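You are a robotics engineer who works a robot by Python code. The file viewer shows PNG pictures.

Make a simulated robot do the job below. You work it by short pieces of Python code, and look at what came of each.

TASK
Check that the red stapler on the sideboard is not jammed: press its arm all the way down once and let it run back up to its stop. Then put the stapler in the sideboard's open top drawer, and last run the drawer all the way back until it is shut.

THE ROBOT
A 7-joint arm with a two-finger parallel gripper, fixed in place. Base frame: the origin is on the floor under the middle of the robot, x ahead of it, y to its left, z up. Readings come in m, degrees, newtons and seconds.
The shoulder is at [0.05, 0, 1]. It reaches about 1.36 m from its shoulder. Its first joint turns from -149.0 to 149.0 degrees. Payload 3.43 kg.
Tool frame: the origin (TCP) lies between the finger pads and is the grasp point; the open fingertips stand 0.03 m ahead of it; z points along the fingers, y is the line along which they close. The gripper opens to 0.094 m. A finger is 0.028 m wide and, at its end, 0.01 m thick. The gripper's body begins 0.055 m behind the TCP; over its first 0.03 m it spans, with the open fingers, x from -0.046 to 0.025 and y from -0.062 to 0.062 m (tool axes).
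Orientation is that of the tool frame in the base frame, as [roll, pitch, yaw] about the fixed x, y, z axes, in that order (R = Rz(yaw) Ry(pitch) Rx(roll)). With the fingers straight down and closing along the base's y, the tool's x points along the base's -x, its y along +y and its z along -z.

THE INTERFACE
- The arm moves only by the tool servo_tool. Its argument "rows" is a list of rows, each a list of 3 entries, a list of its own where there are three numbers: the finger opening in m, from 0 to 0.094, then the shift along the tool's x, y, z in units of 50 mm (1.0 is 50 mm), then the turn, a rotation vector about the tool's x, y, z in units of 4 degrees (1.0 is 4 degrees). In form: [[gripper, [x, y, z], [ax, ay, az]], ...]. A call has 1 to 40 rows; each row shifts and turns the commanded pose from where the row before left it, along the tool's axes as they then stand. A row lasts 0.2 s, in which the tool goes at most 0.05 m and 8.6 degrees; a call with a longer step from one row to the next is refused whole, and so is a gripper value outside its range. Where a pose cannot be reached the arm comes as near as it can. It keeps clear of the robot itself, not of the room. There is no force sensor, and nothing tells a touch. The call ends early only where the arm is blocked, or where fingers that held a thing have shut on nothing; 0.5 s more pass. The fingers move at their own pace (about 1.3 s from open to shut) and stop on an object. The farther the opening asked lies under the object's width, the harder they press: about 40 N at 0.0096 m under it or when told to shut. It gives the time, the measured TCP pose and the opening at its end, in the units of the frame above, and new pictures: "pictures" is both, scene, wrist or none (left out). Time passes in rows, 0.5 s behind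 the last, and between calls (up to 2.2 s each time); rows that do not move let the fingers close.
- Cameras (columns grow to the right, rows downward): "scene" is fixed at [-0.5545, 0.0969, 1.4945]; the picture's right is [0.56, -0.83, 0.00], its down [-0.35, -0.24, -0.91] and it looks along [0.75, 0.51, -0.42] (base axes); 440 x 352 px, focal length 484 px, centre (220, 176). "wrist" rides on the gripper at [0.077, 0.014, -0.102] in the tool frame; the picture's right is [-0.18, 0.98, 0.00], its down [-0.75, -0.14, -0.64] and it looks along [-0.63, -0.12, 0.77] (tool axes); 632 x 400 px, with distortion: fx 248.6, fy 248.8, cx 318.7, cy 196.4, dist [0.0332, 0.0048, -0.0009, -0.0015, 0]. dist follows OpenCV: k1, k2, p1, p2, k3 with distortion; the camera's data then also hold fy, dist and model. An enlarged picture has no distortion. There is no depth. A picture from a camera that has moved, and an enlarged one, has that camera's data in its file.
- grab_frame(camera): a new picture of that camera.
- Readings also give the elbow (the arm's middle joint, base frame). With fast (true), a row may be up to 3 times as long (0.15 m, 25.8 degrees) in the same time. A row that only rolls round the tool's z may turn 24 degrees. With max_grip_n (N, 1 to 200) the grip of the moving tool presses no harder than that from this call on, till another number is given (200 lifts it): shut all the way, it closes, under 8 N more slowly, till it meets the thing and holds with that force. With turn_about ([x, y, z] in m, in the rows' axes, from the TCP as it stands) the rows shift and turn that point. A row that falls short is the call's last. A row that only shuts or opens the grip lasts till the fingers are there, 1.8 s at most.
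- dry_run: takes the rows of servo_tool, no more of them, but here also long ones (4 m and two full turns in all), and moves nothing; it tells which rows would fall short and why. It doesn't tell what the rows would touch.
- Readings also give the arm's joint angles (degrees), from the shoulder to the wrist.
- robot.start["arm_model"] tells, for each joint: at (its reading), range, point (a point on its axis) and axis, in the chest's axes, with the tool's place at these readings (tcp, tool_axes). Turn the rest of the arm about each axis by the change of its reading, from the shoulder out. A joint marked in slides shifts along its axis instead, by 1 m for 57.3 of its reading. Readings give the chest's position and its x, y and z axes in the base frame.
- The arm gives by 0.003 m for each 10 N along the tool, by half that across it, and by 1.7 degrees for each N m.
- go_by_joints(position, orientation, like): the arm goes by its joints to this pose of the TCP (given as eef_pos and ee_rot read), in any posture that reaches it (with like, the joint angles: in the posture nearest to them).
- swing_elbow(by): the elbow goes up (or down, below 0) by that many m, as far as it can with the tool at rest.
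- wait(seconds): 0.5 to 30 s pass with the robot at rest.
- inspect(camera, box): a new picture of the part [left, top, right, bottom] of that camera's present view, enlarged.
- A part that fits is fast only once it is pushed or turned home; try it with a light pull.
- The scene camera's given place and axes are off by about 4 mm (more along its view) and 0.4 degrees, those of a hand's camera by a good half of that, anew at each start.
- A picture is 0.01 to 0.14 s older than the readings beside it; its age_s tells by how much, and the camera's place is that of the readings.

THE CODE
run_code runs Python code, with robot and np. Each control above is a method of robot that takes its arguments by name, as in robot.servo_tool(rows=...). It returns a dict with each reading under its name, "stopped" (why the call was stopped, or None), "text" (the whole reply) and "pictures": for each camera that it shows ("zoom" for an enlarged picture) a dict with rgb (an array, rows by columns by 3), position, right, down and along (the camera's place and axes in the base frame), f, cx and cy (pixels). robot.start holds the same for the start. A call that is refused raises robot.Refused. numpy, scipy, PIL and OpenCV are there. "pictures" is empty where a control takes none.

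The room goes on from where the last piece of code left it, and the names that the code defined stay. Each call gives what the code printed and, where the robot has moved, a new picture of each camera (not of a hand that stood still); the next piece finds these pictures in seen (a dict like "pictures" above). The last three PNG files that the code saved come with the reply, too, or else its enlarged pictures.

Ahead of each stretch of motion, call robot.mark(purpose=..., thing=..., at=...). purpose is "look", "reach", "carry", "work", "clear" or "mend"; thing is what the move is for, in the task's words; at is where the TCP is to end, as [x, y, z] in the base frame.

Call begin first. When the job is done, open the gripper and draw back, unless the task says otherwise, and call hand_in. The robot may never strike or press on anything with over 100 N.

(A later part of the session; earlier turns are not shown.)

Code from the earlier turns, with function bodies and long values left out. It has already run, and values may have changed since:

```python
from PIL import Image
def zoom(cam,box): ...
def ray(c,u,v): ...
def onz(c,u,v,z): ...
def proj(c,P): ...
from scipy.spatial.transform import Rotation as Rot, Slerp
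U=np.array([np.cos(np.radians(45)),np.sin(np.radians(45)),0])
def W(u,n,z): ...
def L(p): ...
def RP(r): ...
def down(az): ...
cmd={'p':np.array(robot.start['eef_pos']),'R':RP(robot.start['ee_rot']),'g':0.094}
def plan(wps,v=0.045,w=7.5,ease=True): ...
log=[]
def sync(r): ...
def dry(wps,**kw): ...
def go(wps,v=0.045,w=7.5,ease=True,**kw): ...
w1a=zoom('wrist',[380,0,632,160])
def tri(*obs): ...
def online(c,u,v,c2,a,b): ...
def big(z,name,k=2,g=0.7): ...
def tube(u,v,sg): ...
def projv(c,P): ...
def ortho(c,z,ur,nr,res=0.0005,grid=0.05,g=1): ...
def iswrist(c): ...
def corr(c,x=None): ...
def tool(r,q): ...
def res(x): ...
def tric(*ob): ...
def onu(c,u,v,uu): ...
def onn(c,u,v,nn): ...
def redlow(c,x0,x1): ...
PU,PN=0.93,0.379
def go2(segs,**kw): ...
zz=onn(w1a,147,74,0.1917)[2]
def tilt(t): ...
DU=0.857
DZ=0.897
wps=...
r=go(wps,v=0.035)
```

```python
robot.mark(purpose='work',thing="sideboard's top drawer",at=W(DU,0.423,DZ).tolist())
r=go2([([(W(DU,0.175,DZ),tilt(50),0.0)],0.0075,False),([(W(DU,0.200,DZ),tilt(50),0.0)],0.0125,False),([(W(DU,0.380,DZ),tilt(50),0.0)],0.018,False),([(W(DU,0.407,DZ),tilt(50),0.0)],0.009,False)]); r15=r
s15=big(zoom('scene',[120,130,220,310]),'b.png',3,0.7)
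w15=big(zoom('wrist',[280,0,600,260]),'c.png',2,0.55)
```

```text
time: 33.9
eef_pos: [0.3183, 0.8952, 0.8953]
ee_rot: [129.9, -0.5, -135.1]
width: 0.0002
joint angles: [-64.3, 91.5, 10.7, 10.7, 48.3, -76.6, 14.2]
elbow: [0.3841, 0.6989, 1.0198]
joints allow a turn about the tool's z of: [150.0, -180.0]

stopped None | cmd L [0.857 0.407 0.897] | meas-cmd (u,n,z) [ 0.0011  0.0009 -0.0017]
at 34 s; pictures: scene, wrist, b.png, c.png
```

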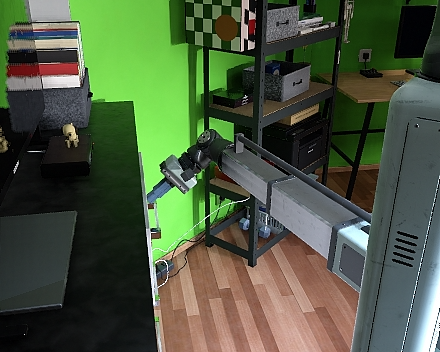

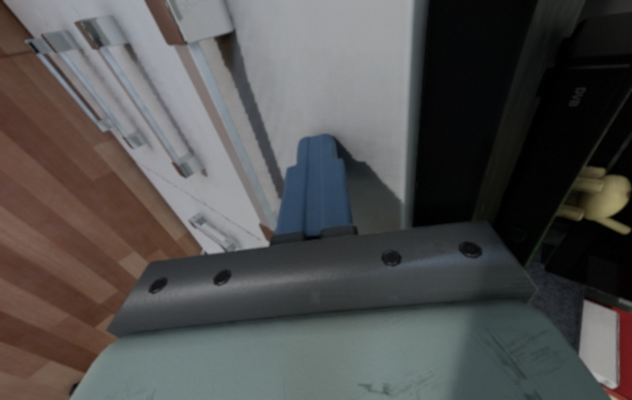

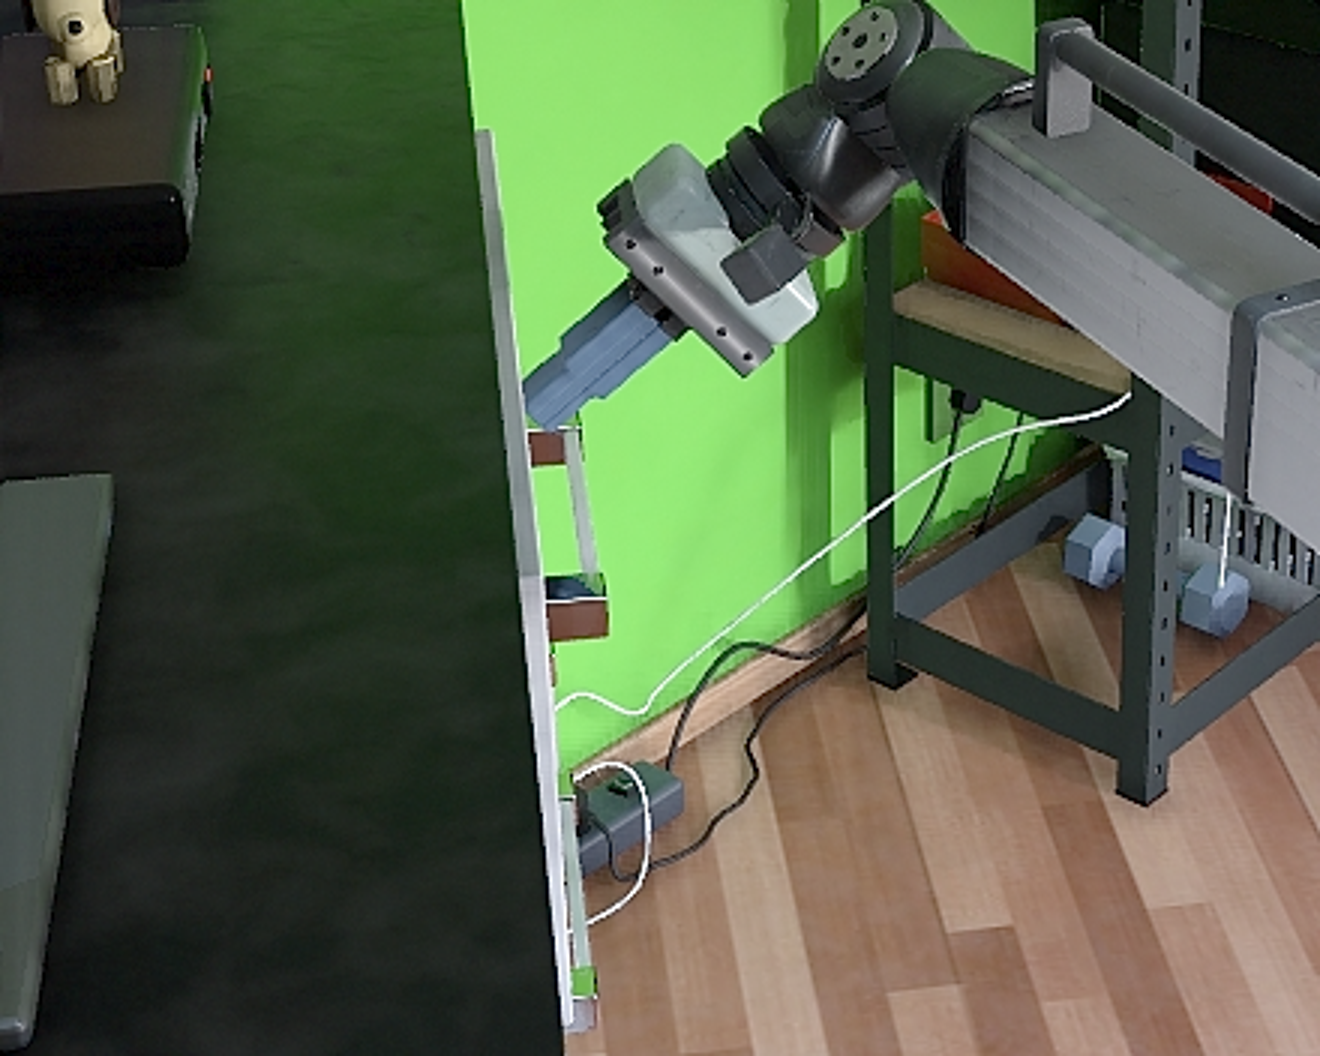

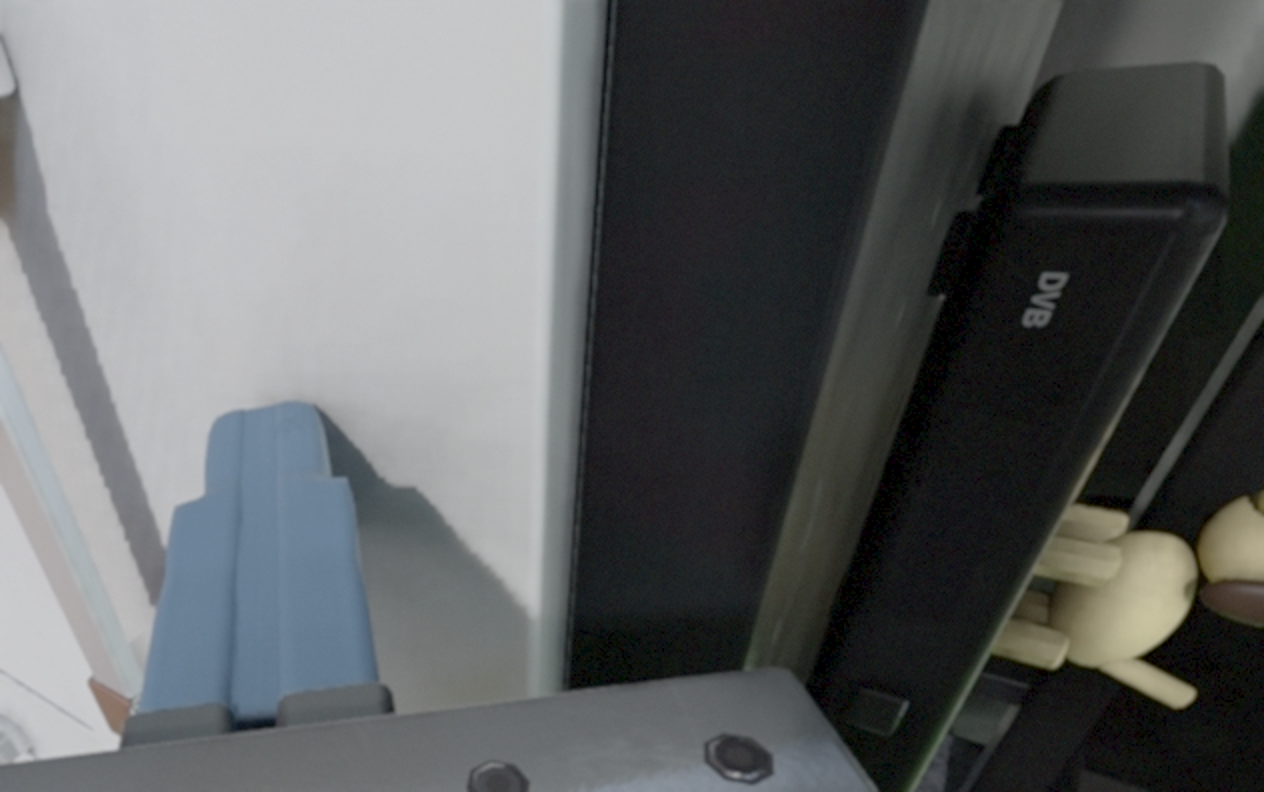

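```python
print('face',L(onz(corr(s15),540,575,0.926)),'handle',onu(s15,607,600,0.769),'lower handle',onu(s15,597,996,0.769))
r=go([(W(DU,0.426,DZ),tilt(50),0.0)],v=0.005,ease=False); r16=r
s16=big(zoom('scene',[120,130,220,310]),'b.png',3,0.7)
w16=big(zoom('wrist',[0,0,460,260]),'c.png',2,0.8)
```

```text
face [0.6244 0.4367 0.926 ] handle [0.769  0.4047 0.8229] lower handle [0.769  0.4197 0.6038]
time: 34.8
eef_pos: [0.3091, 0.9052, 0.8945]
ee_rot: [130.0, -0.4, -135.0]
width: 0.0002
joint angles: [-65.3, 91.5, 10.8, 10.8, 47.9, -75.9, 14.9]
elbow: [0.3755, 0.7058, 1.0209]
joints allow a turn about the tool's z of: [150.0, -180.0]

stopped None | cmd [0.3048 0.9072 0.897 ] L [0.857 0.426 0.897] | meas-cmd (u,n,z) [ 0.0016 -0.0045 -0.0025]
at 35 s; pictures: scene, wrist, b.png, c.png
```

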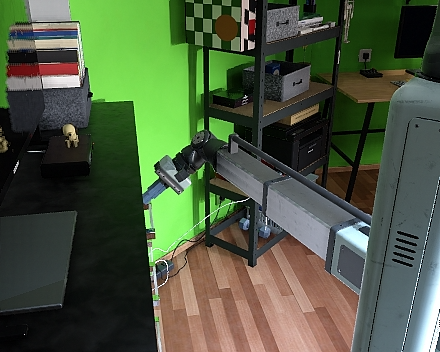

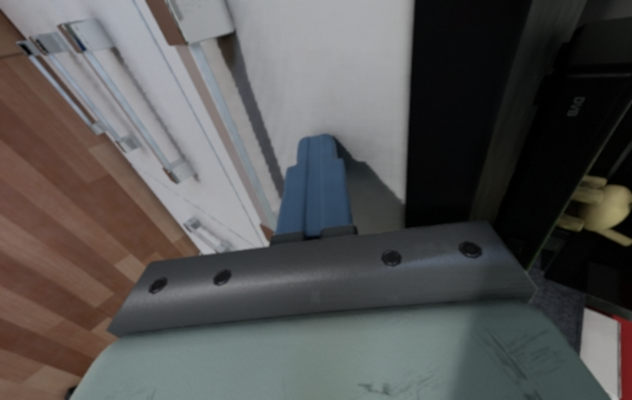

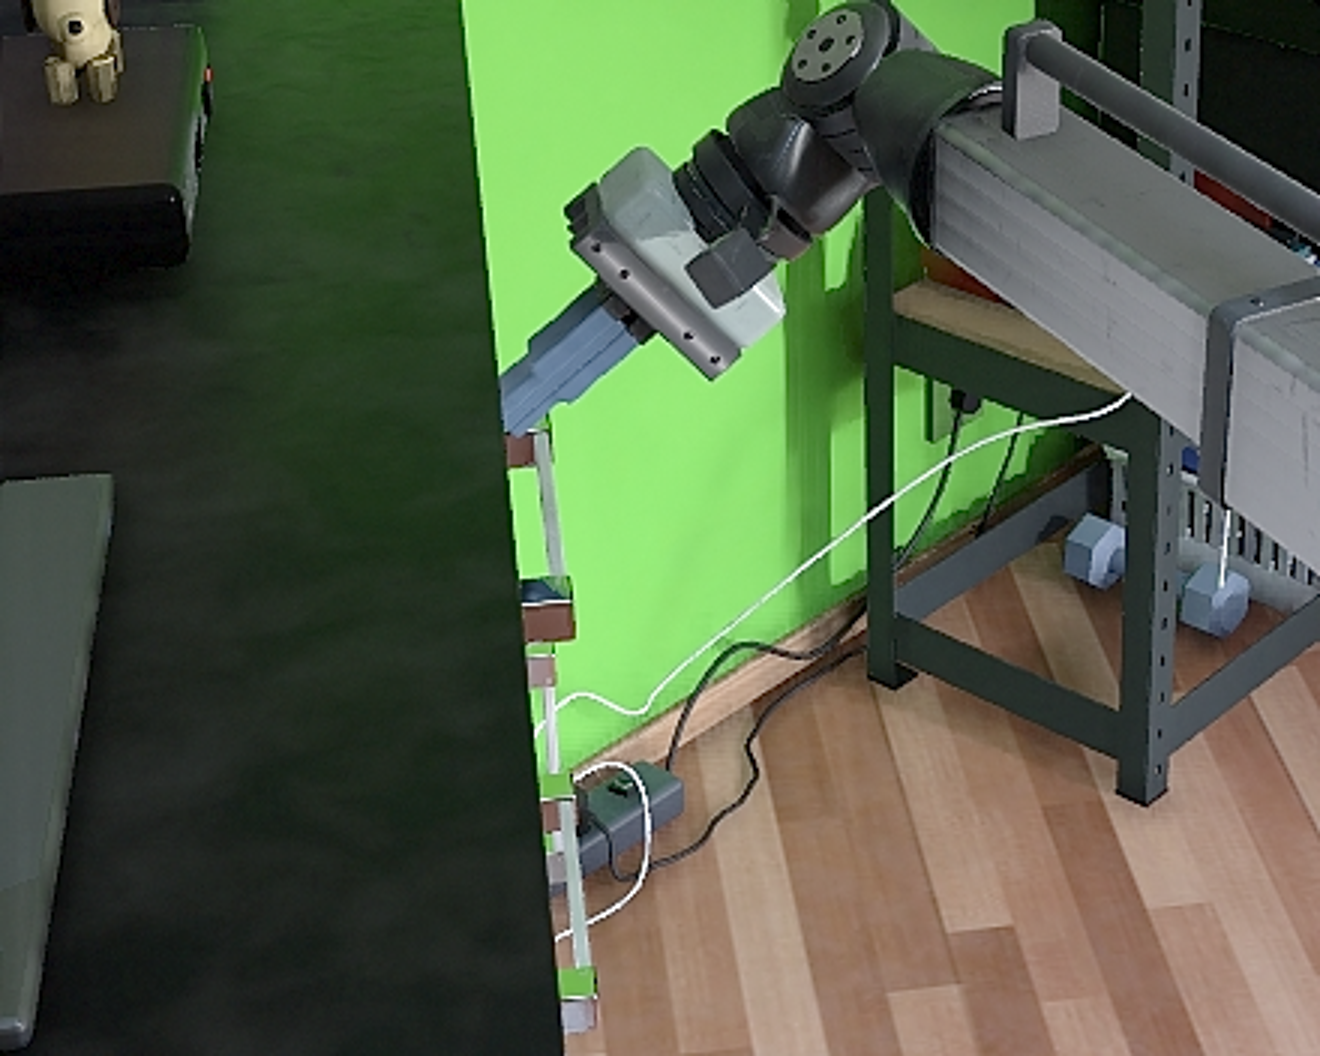

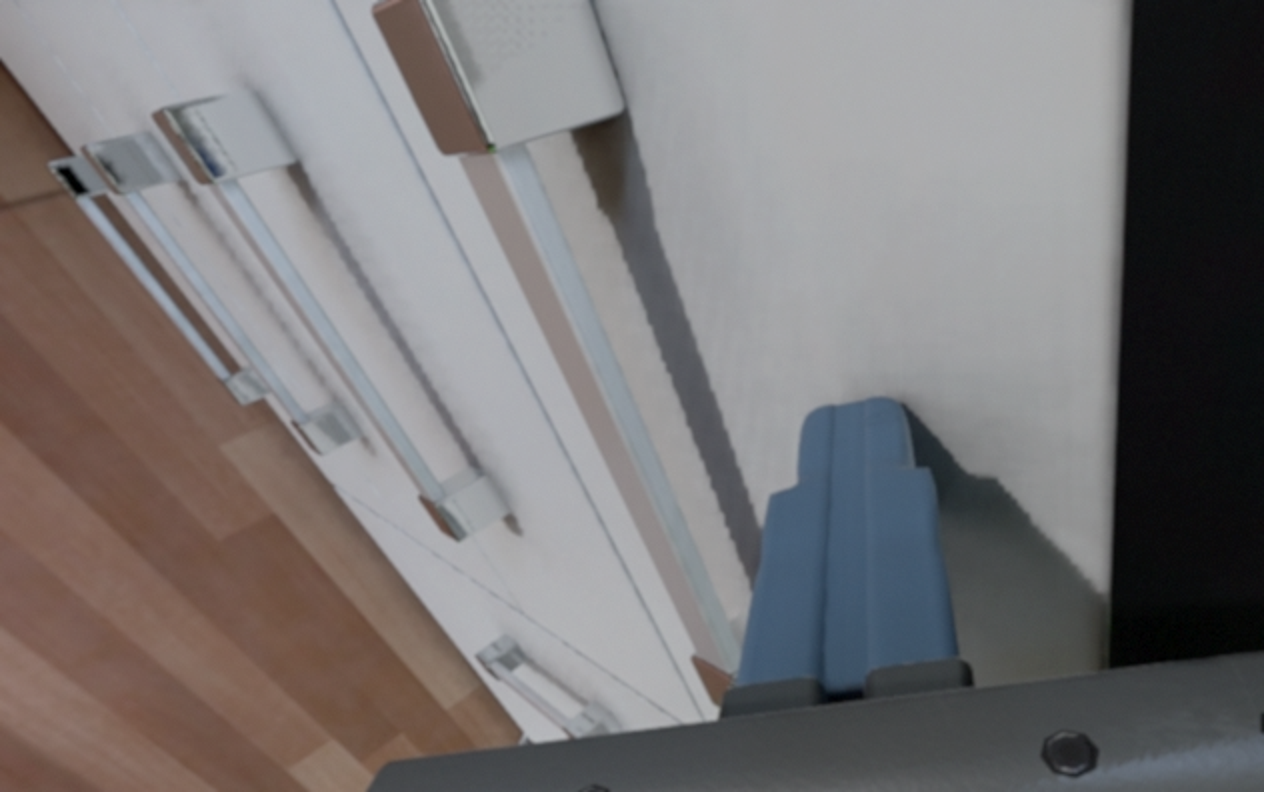

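```python
print('handle',onu(s16,572,602,0.769),'lower handle',onu(s16,597,996,0.769))
robot.mark(purpose='clear',thing="sideboard's top drawer",at=W(DU,0.27,0.97).tolist())
r=go([(W(DU,0.385,DZ+0.01),tilt(50),0.0),(W(DU,0.27,0.97),tilt(50),0.094)],v=0.028); r17=r
s17=big(zoom('scene',[120,130,220,310]),'b.png',3,0.7)
w17=big(zoom('wrist',[0,0,560,260]),'c.png',2,0.8)
a=robot.start['pictures']['scene']['rgb']; b=robot.grab_frame(camera='scene')['pictures']['scene']['rgb']
Image.fromarray(np.hstack([a,b])).resize((1760,704),Image.BICUBIC).save('d.png')
```

```text
handle [0.769  0.4201 0.8236] lower handle [0.769  0.4197 0.6038]
time: 36.9
eef_pos: [0.4161, 0.7986, 0.967]
ee_rot: [129.9, -0.4, -135.1]
width: 0.0939
joint angles: [-55.5, 96.4, 9.8, 9.8, 49.2, -86.3, 12.0]
elbow: [0.4724, 0.6099, 1.0848]
joints allow a turn about the tool's z of: [160.0, -180.0]

stopped None | cmd [0.4151 0.7969 0.97  ] L [0.857 0.27  0.97 ] | meas-cmd (u,n,z) [ 0.0019  0.0005 -0.003 ]
at 37 s; pictures: scene, wrist, b.png, c.png, d.png
```

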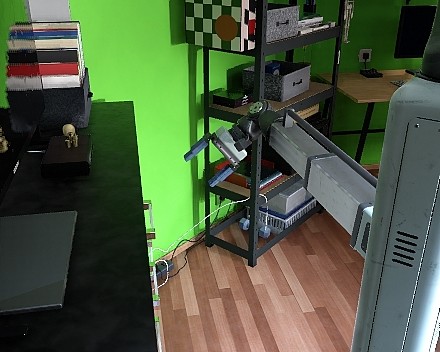

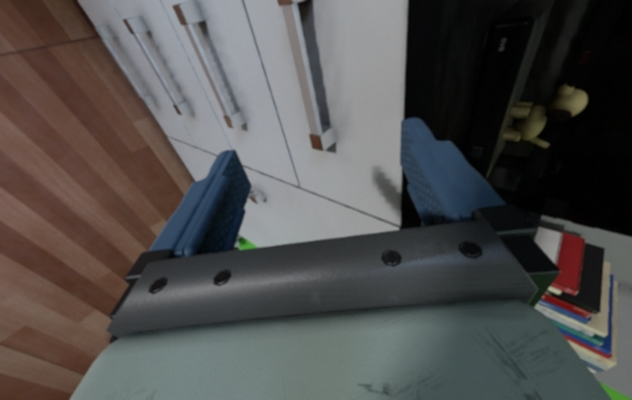

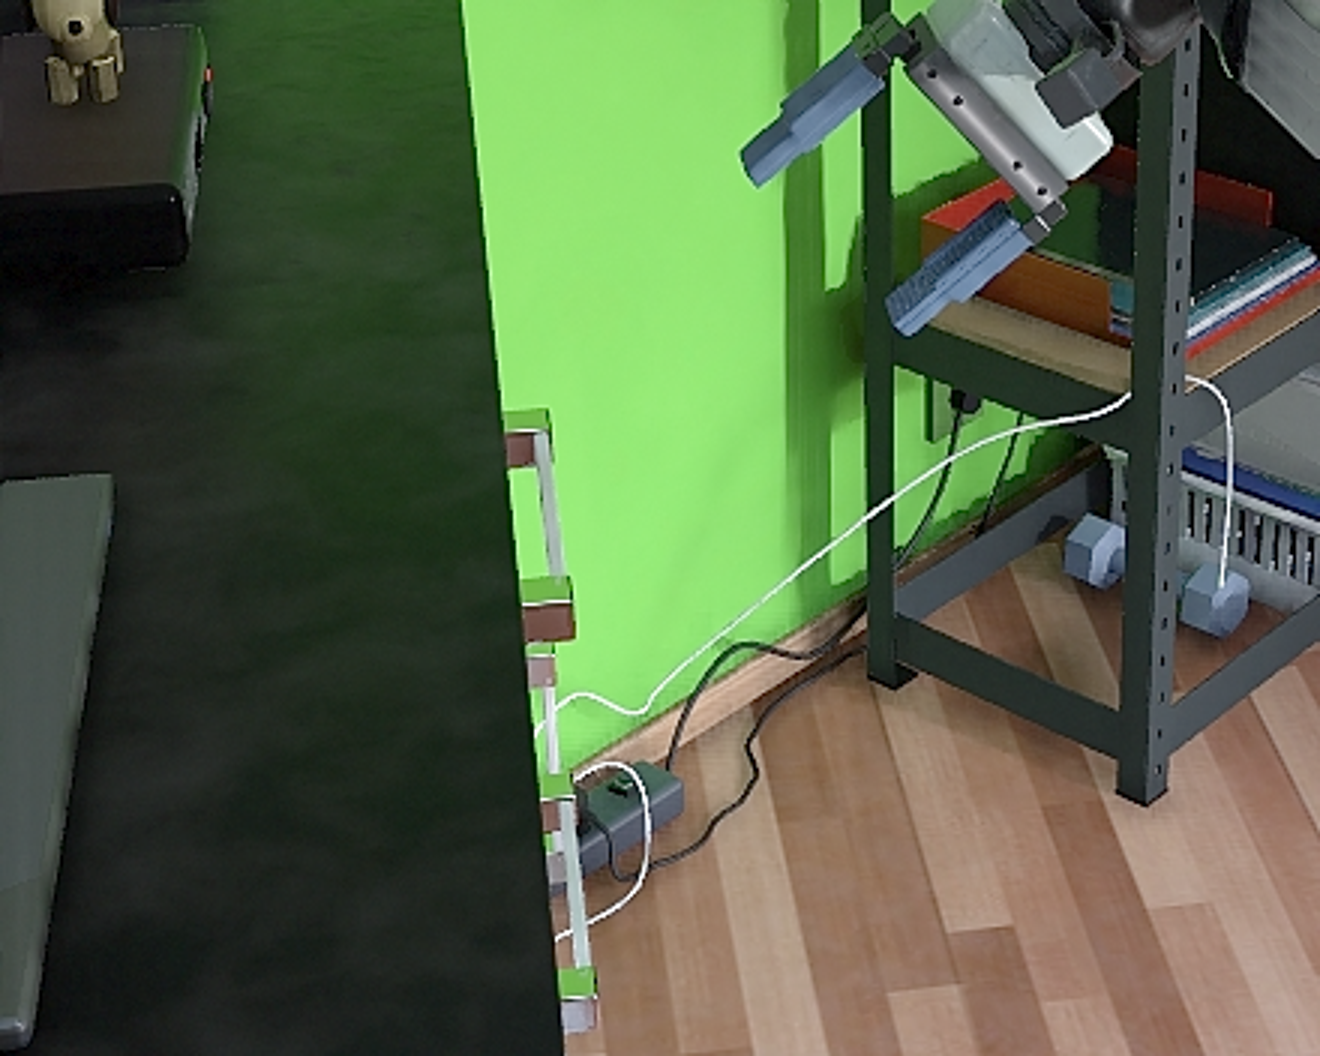

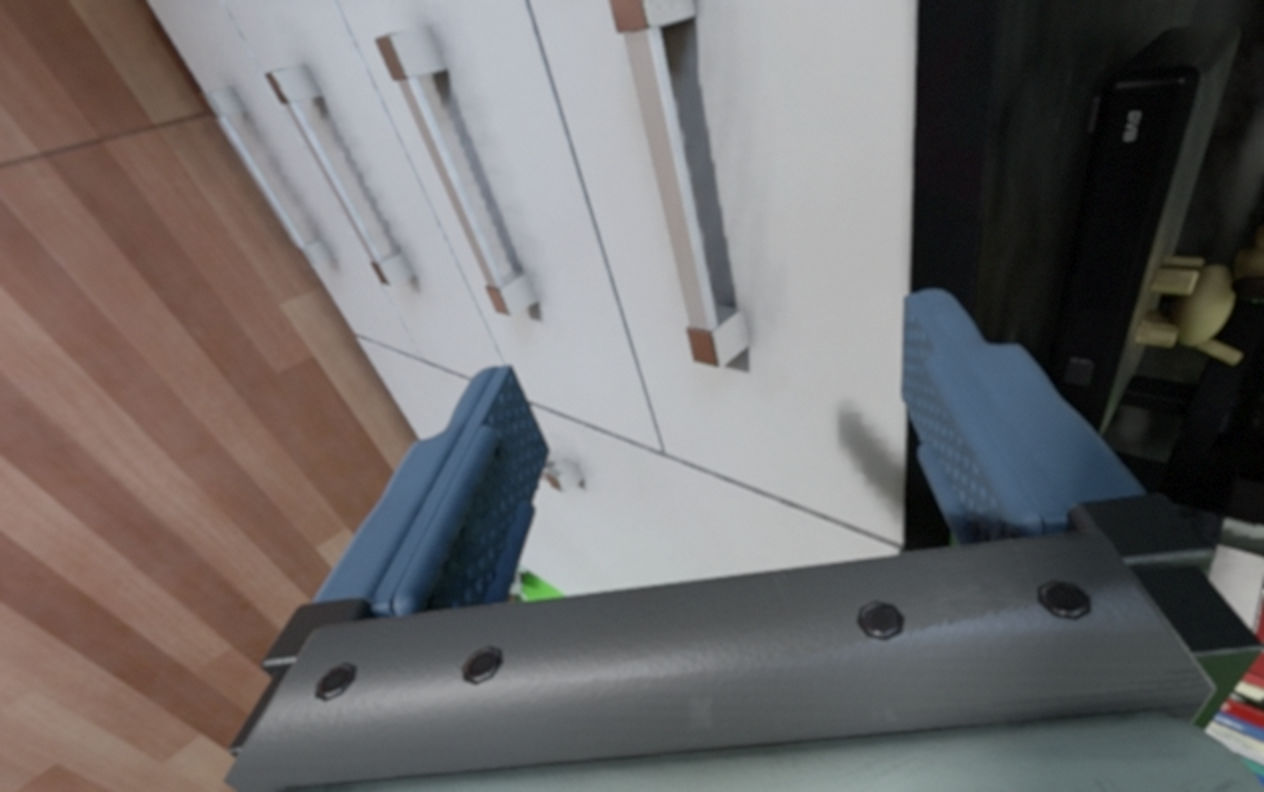

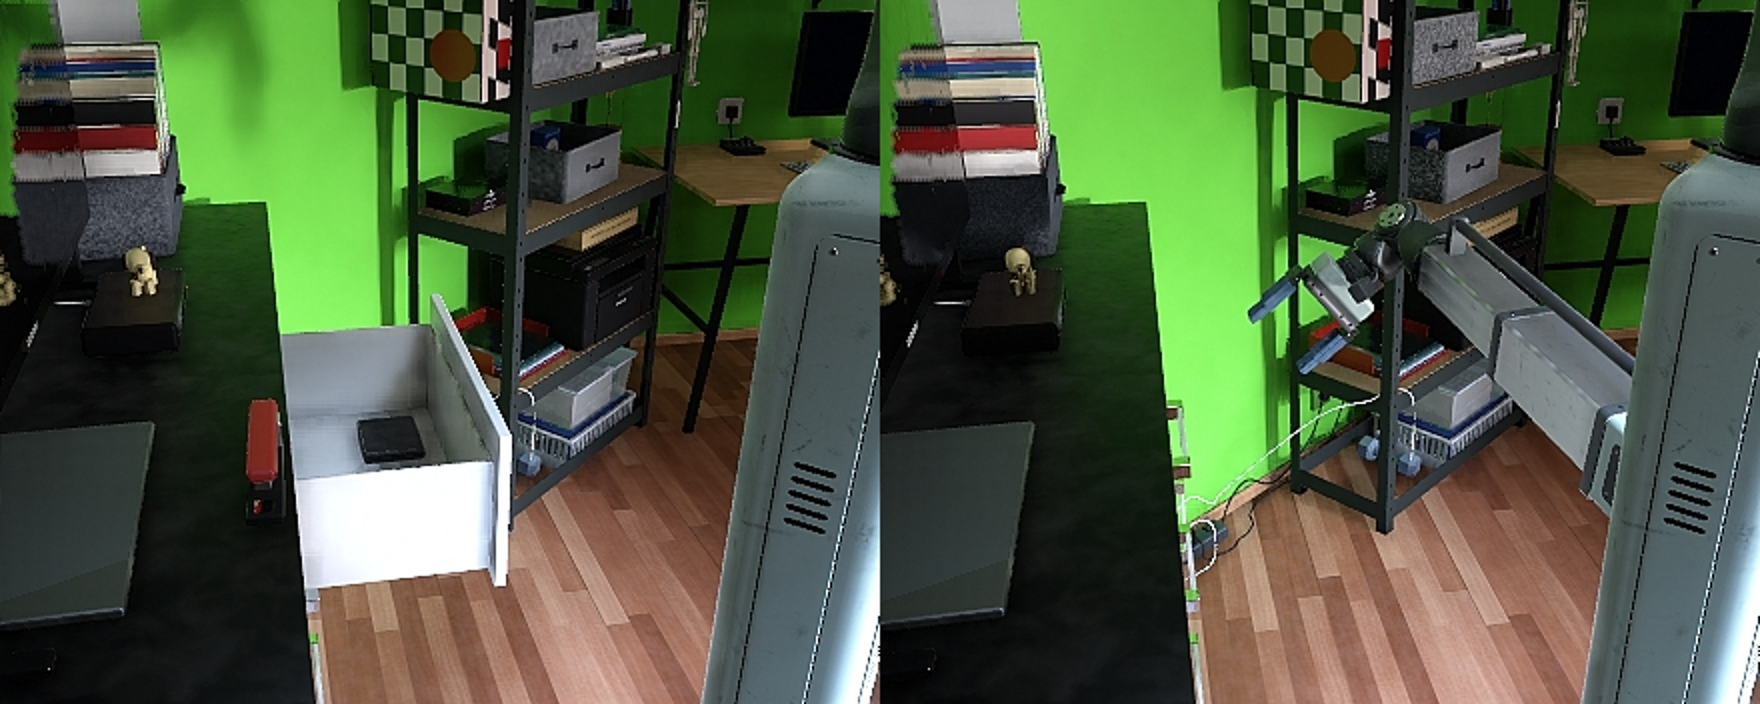

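Request:
hand_in()

```text
Handed in.
```

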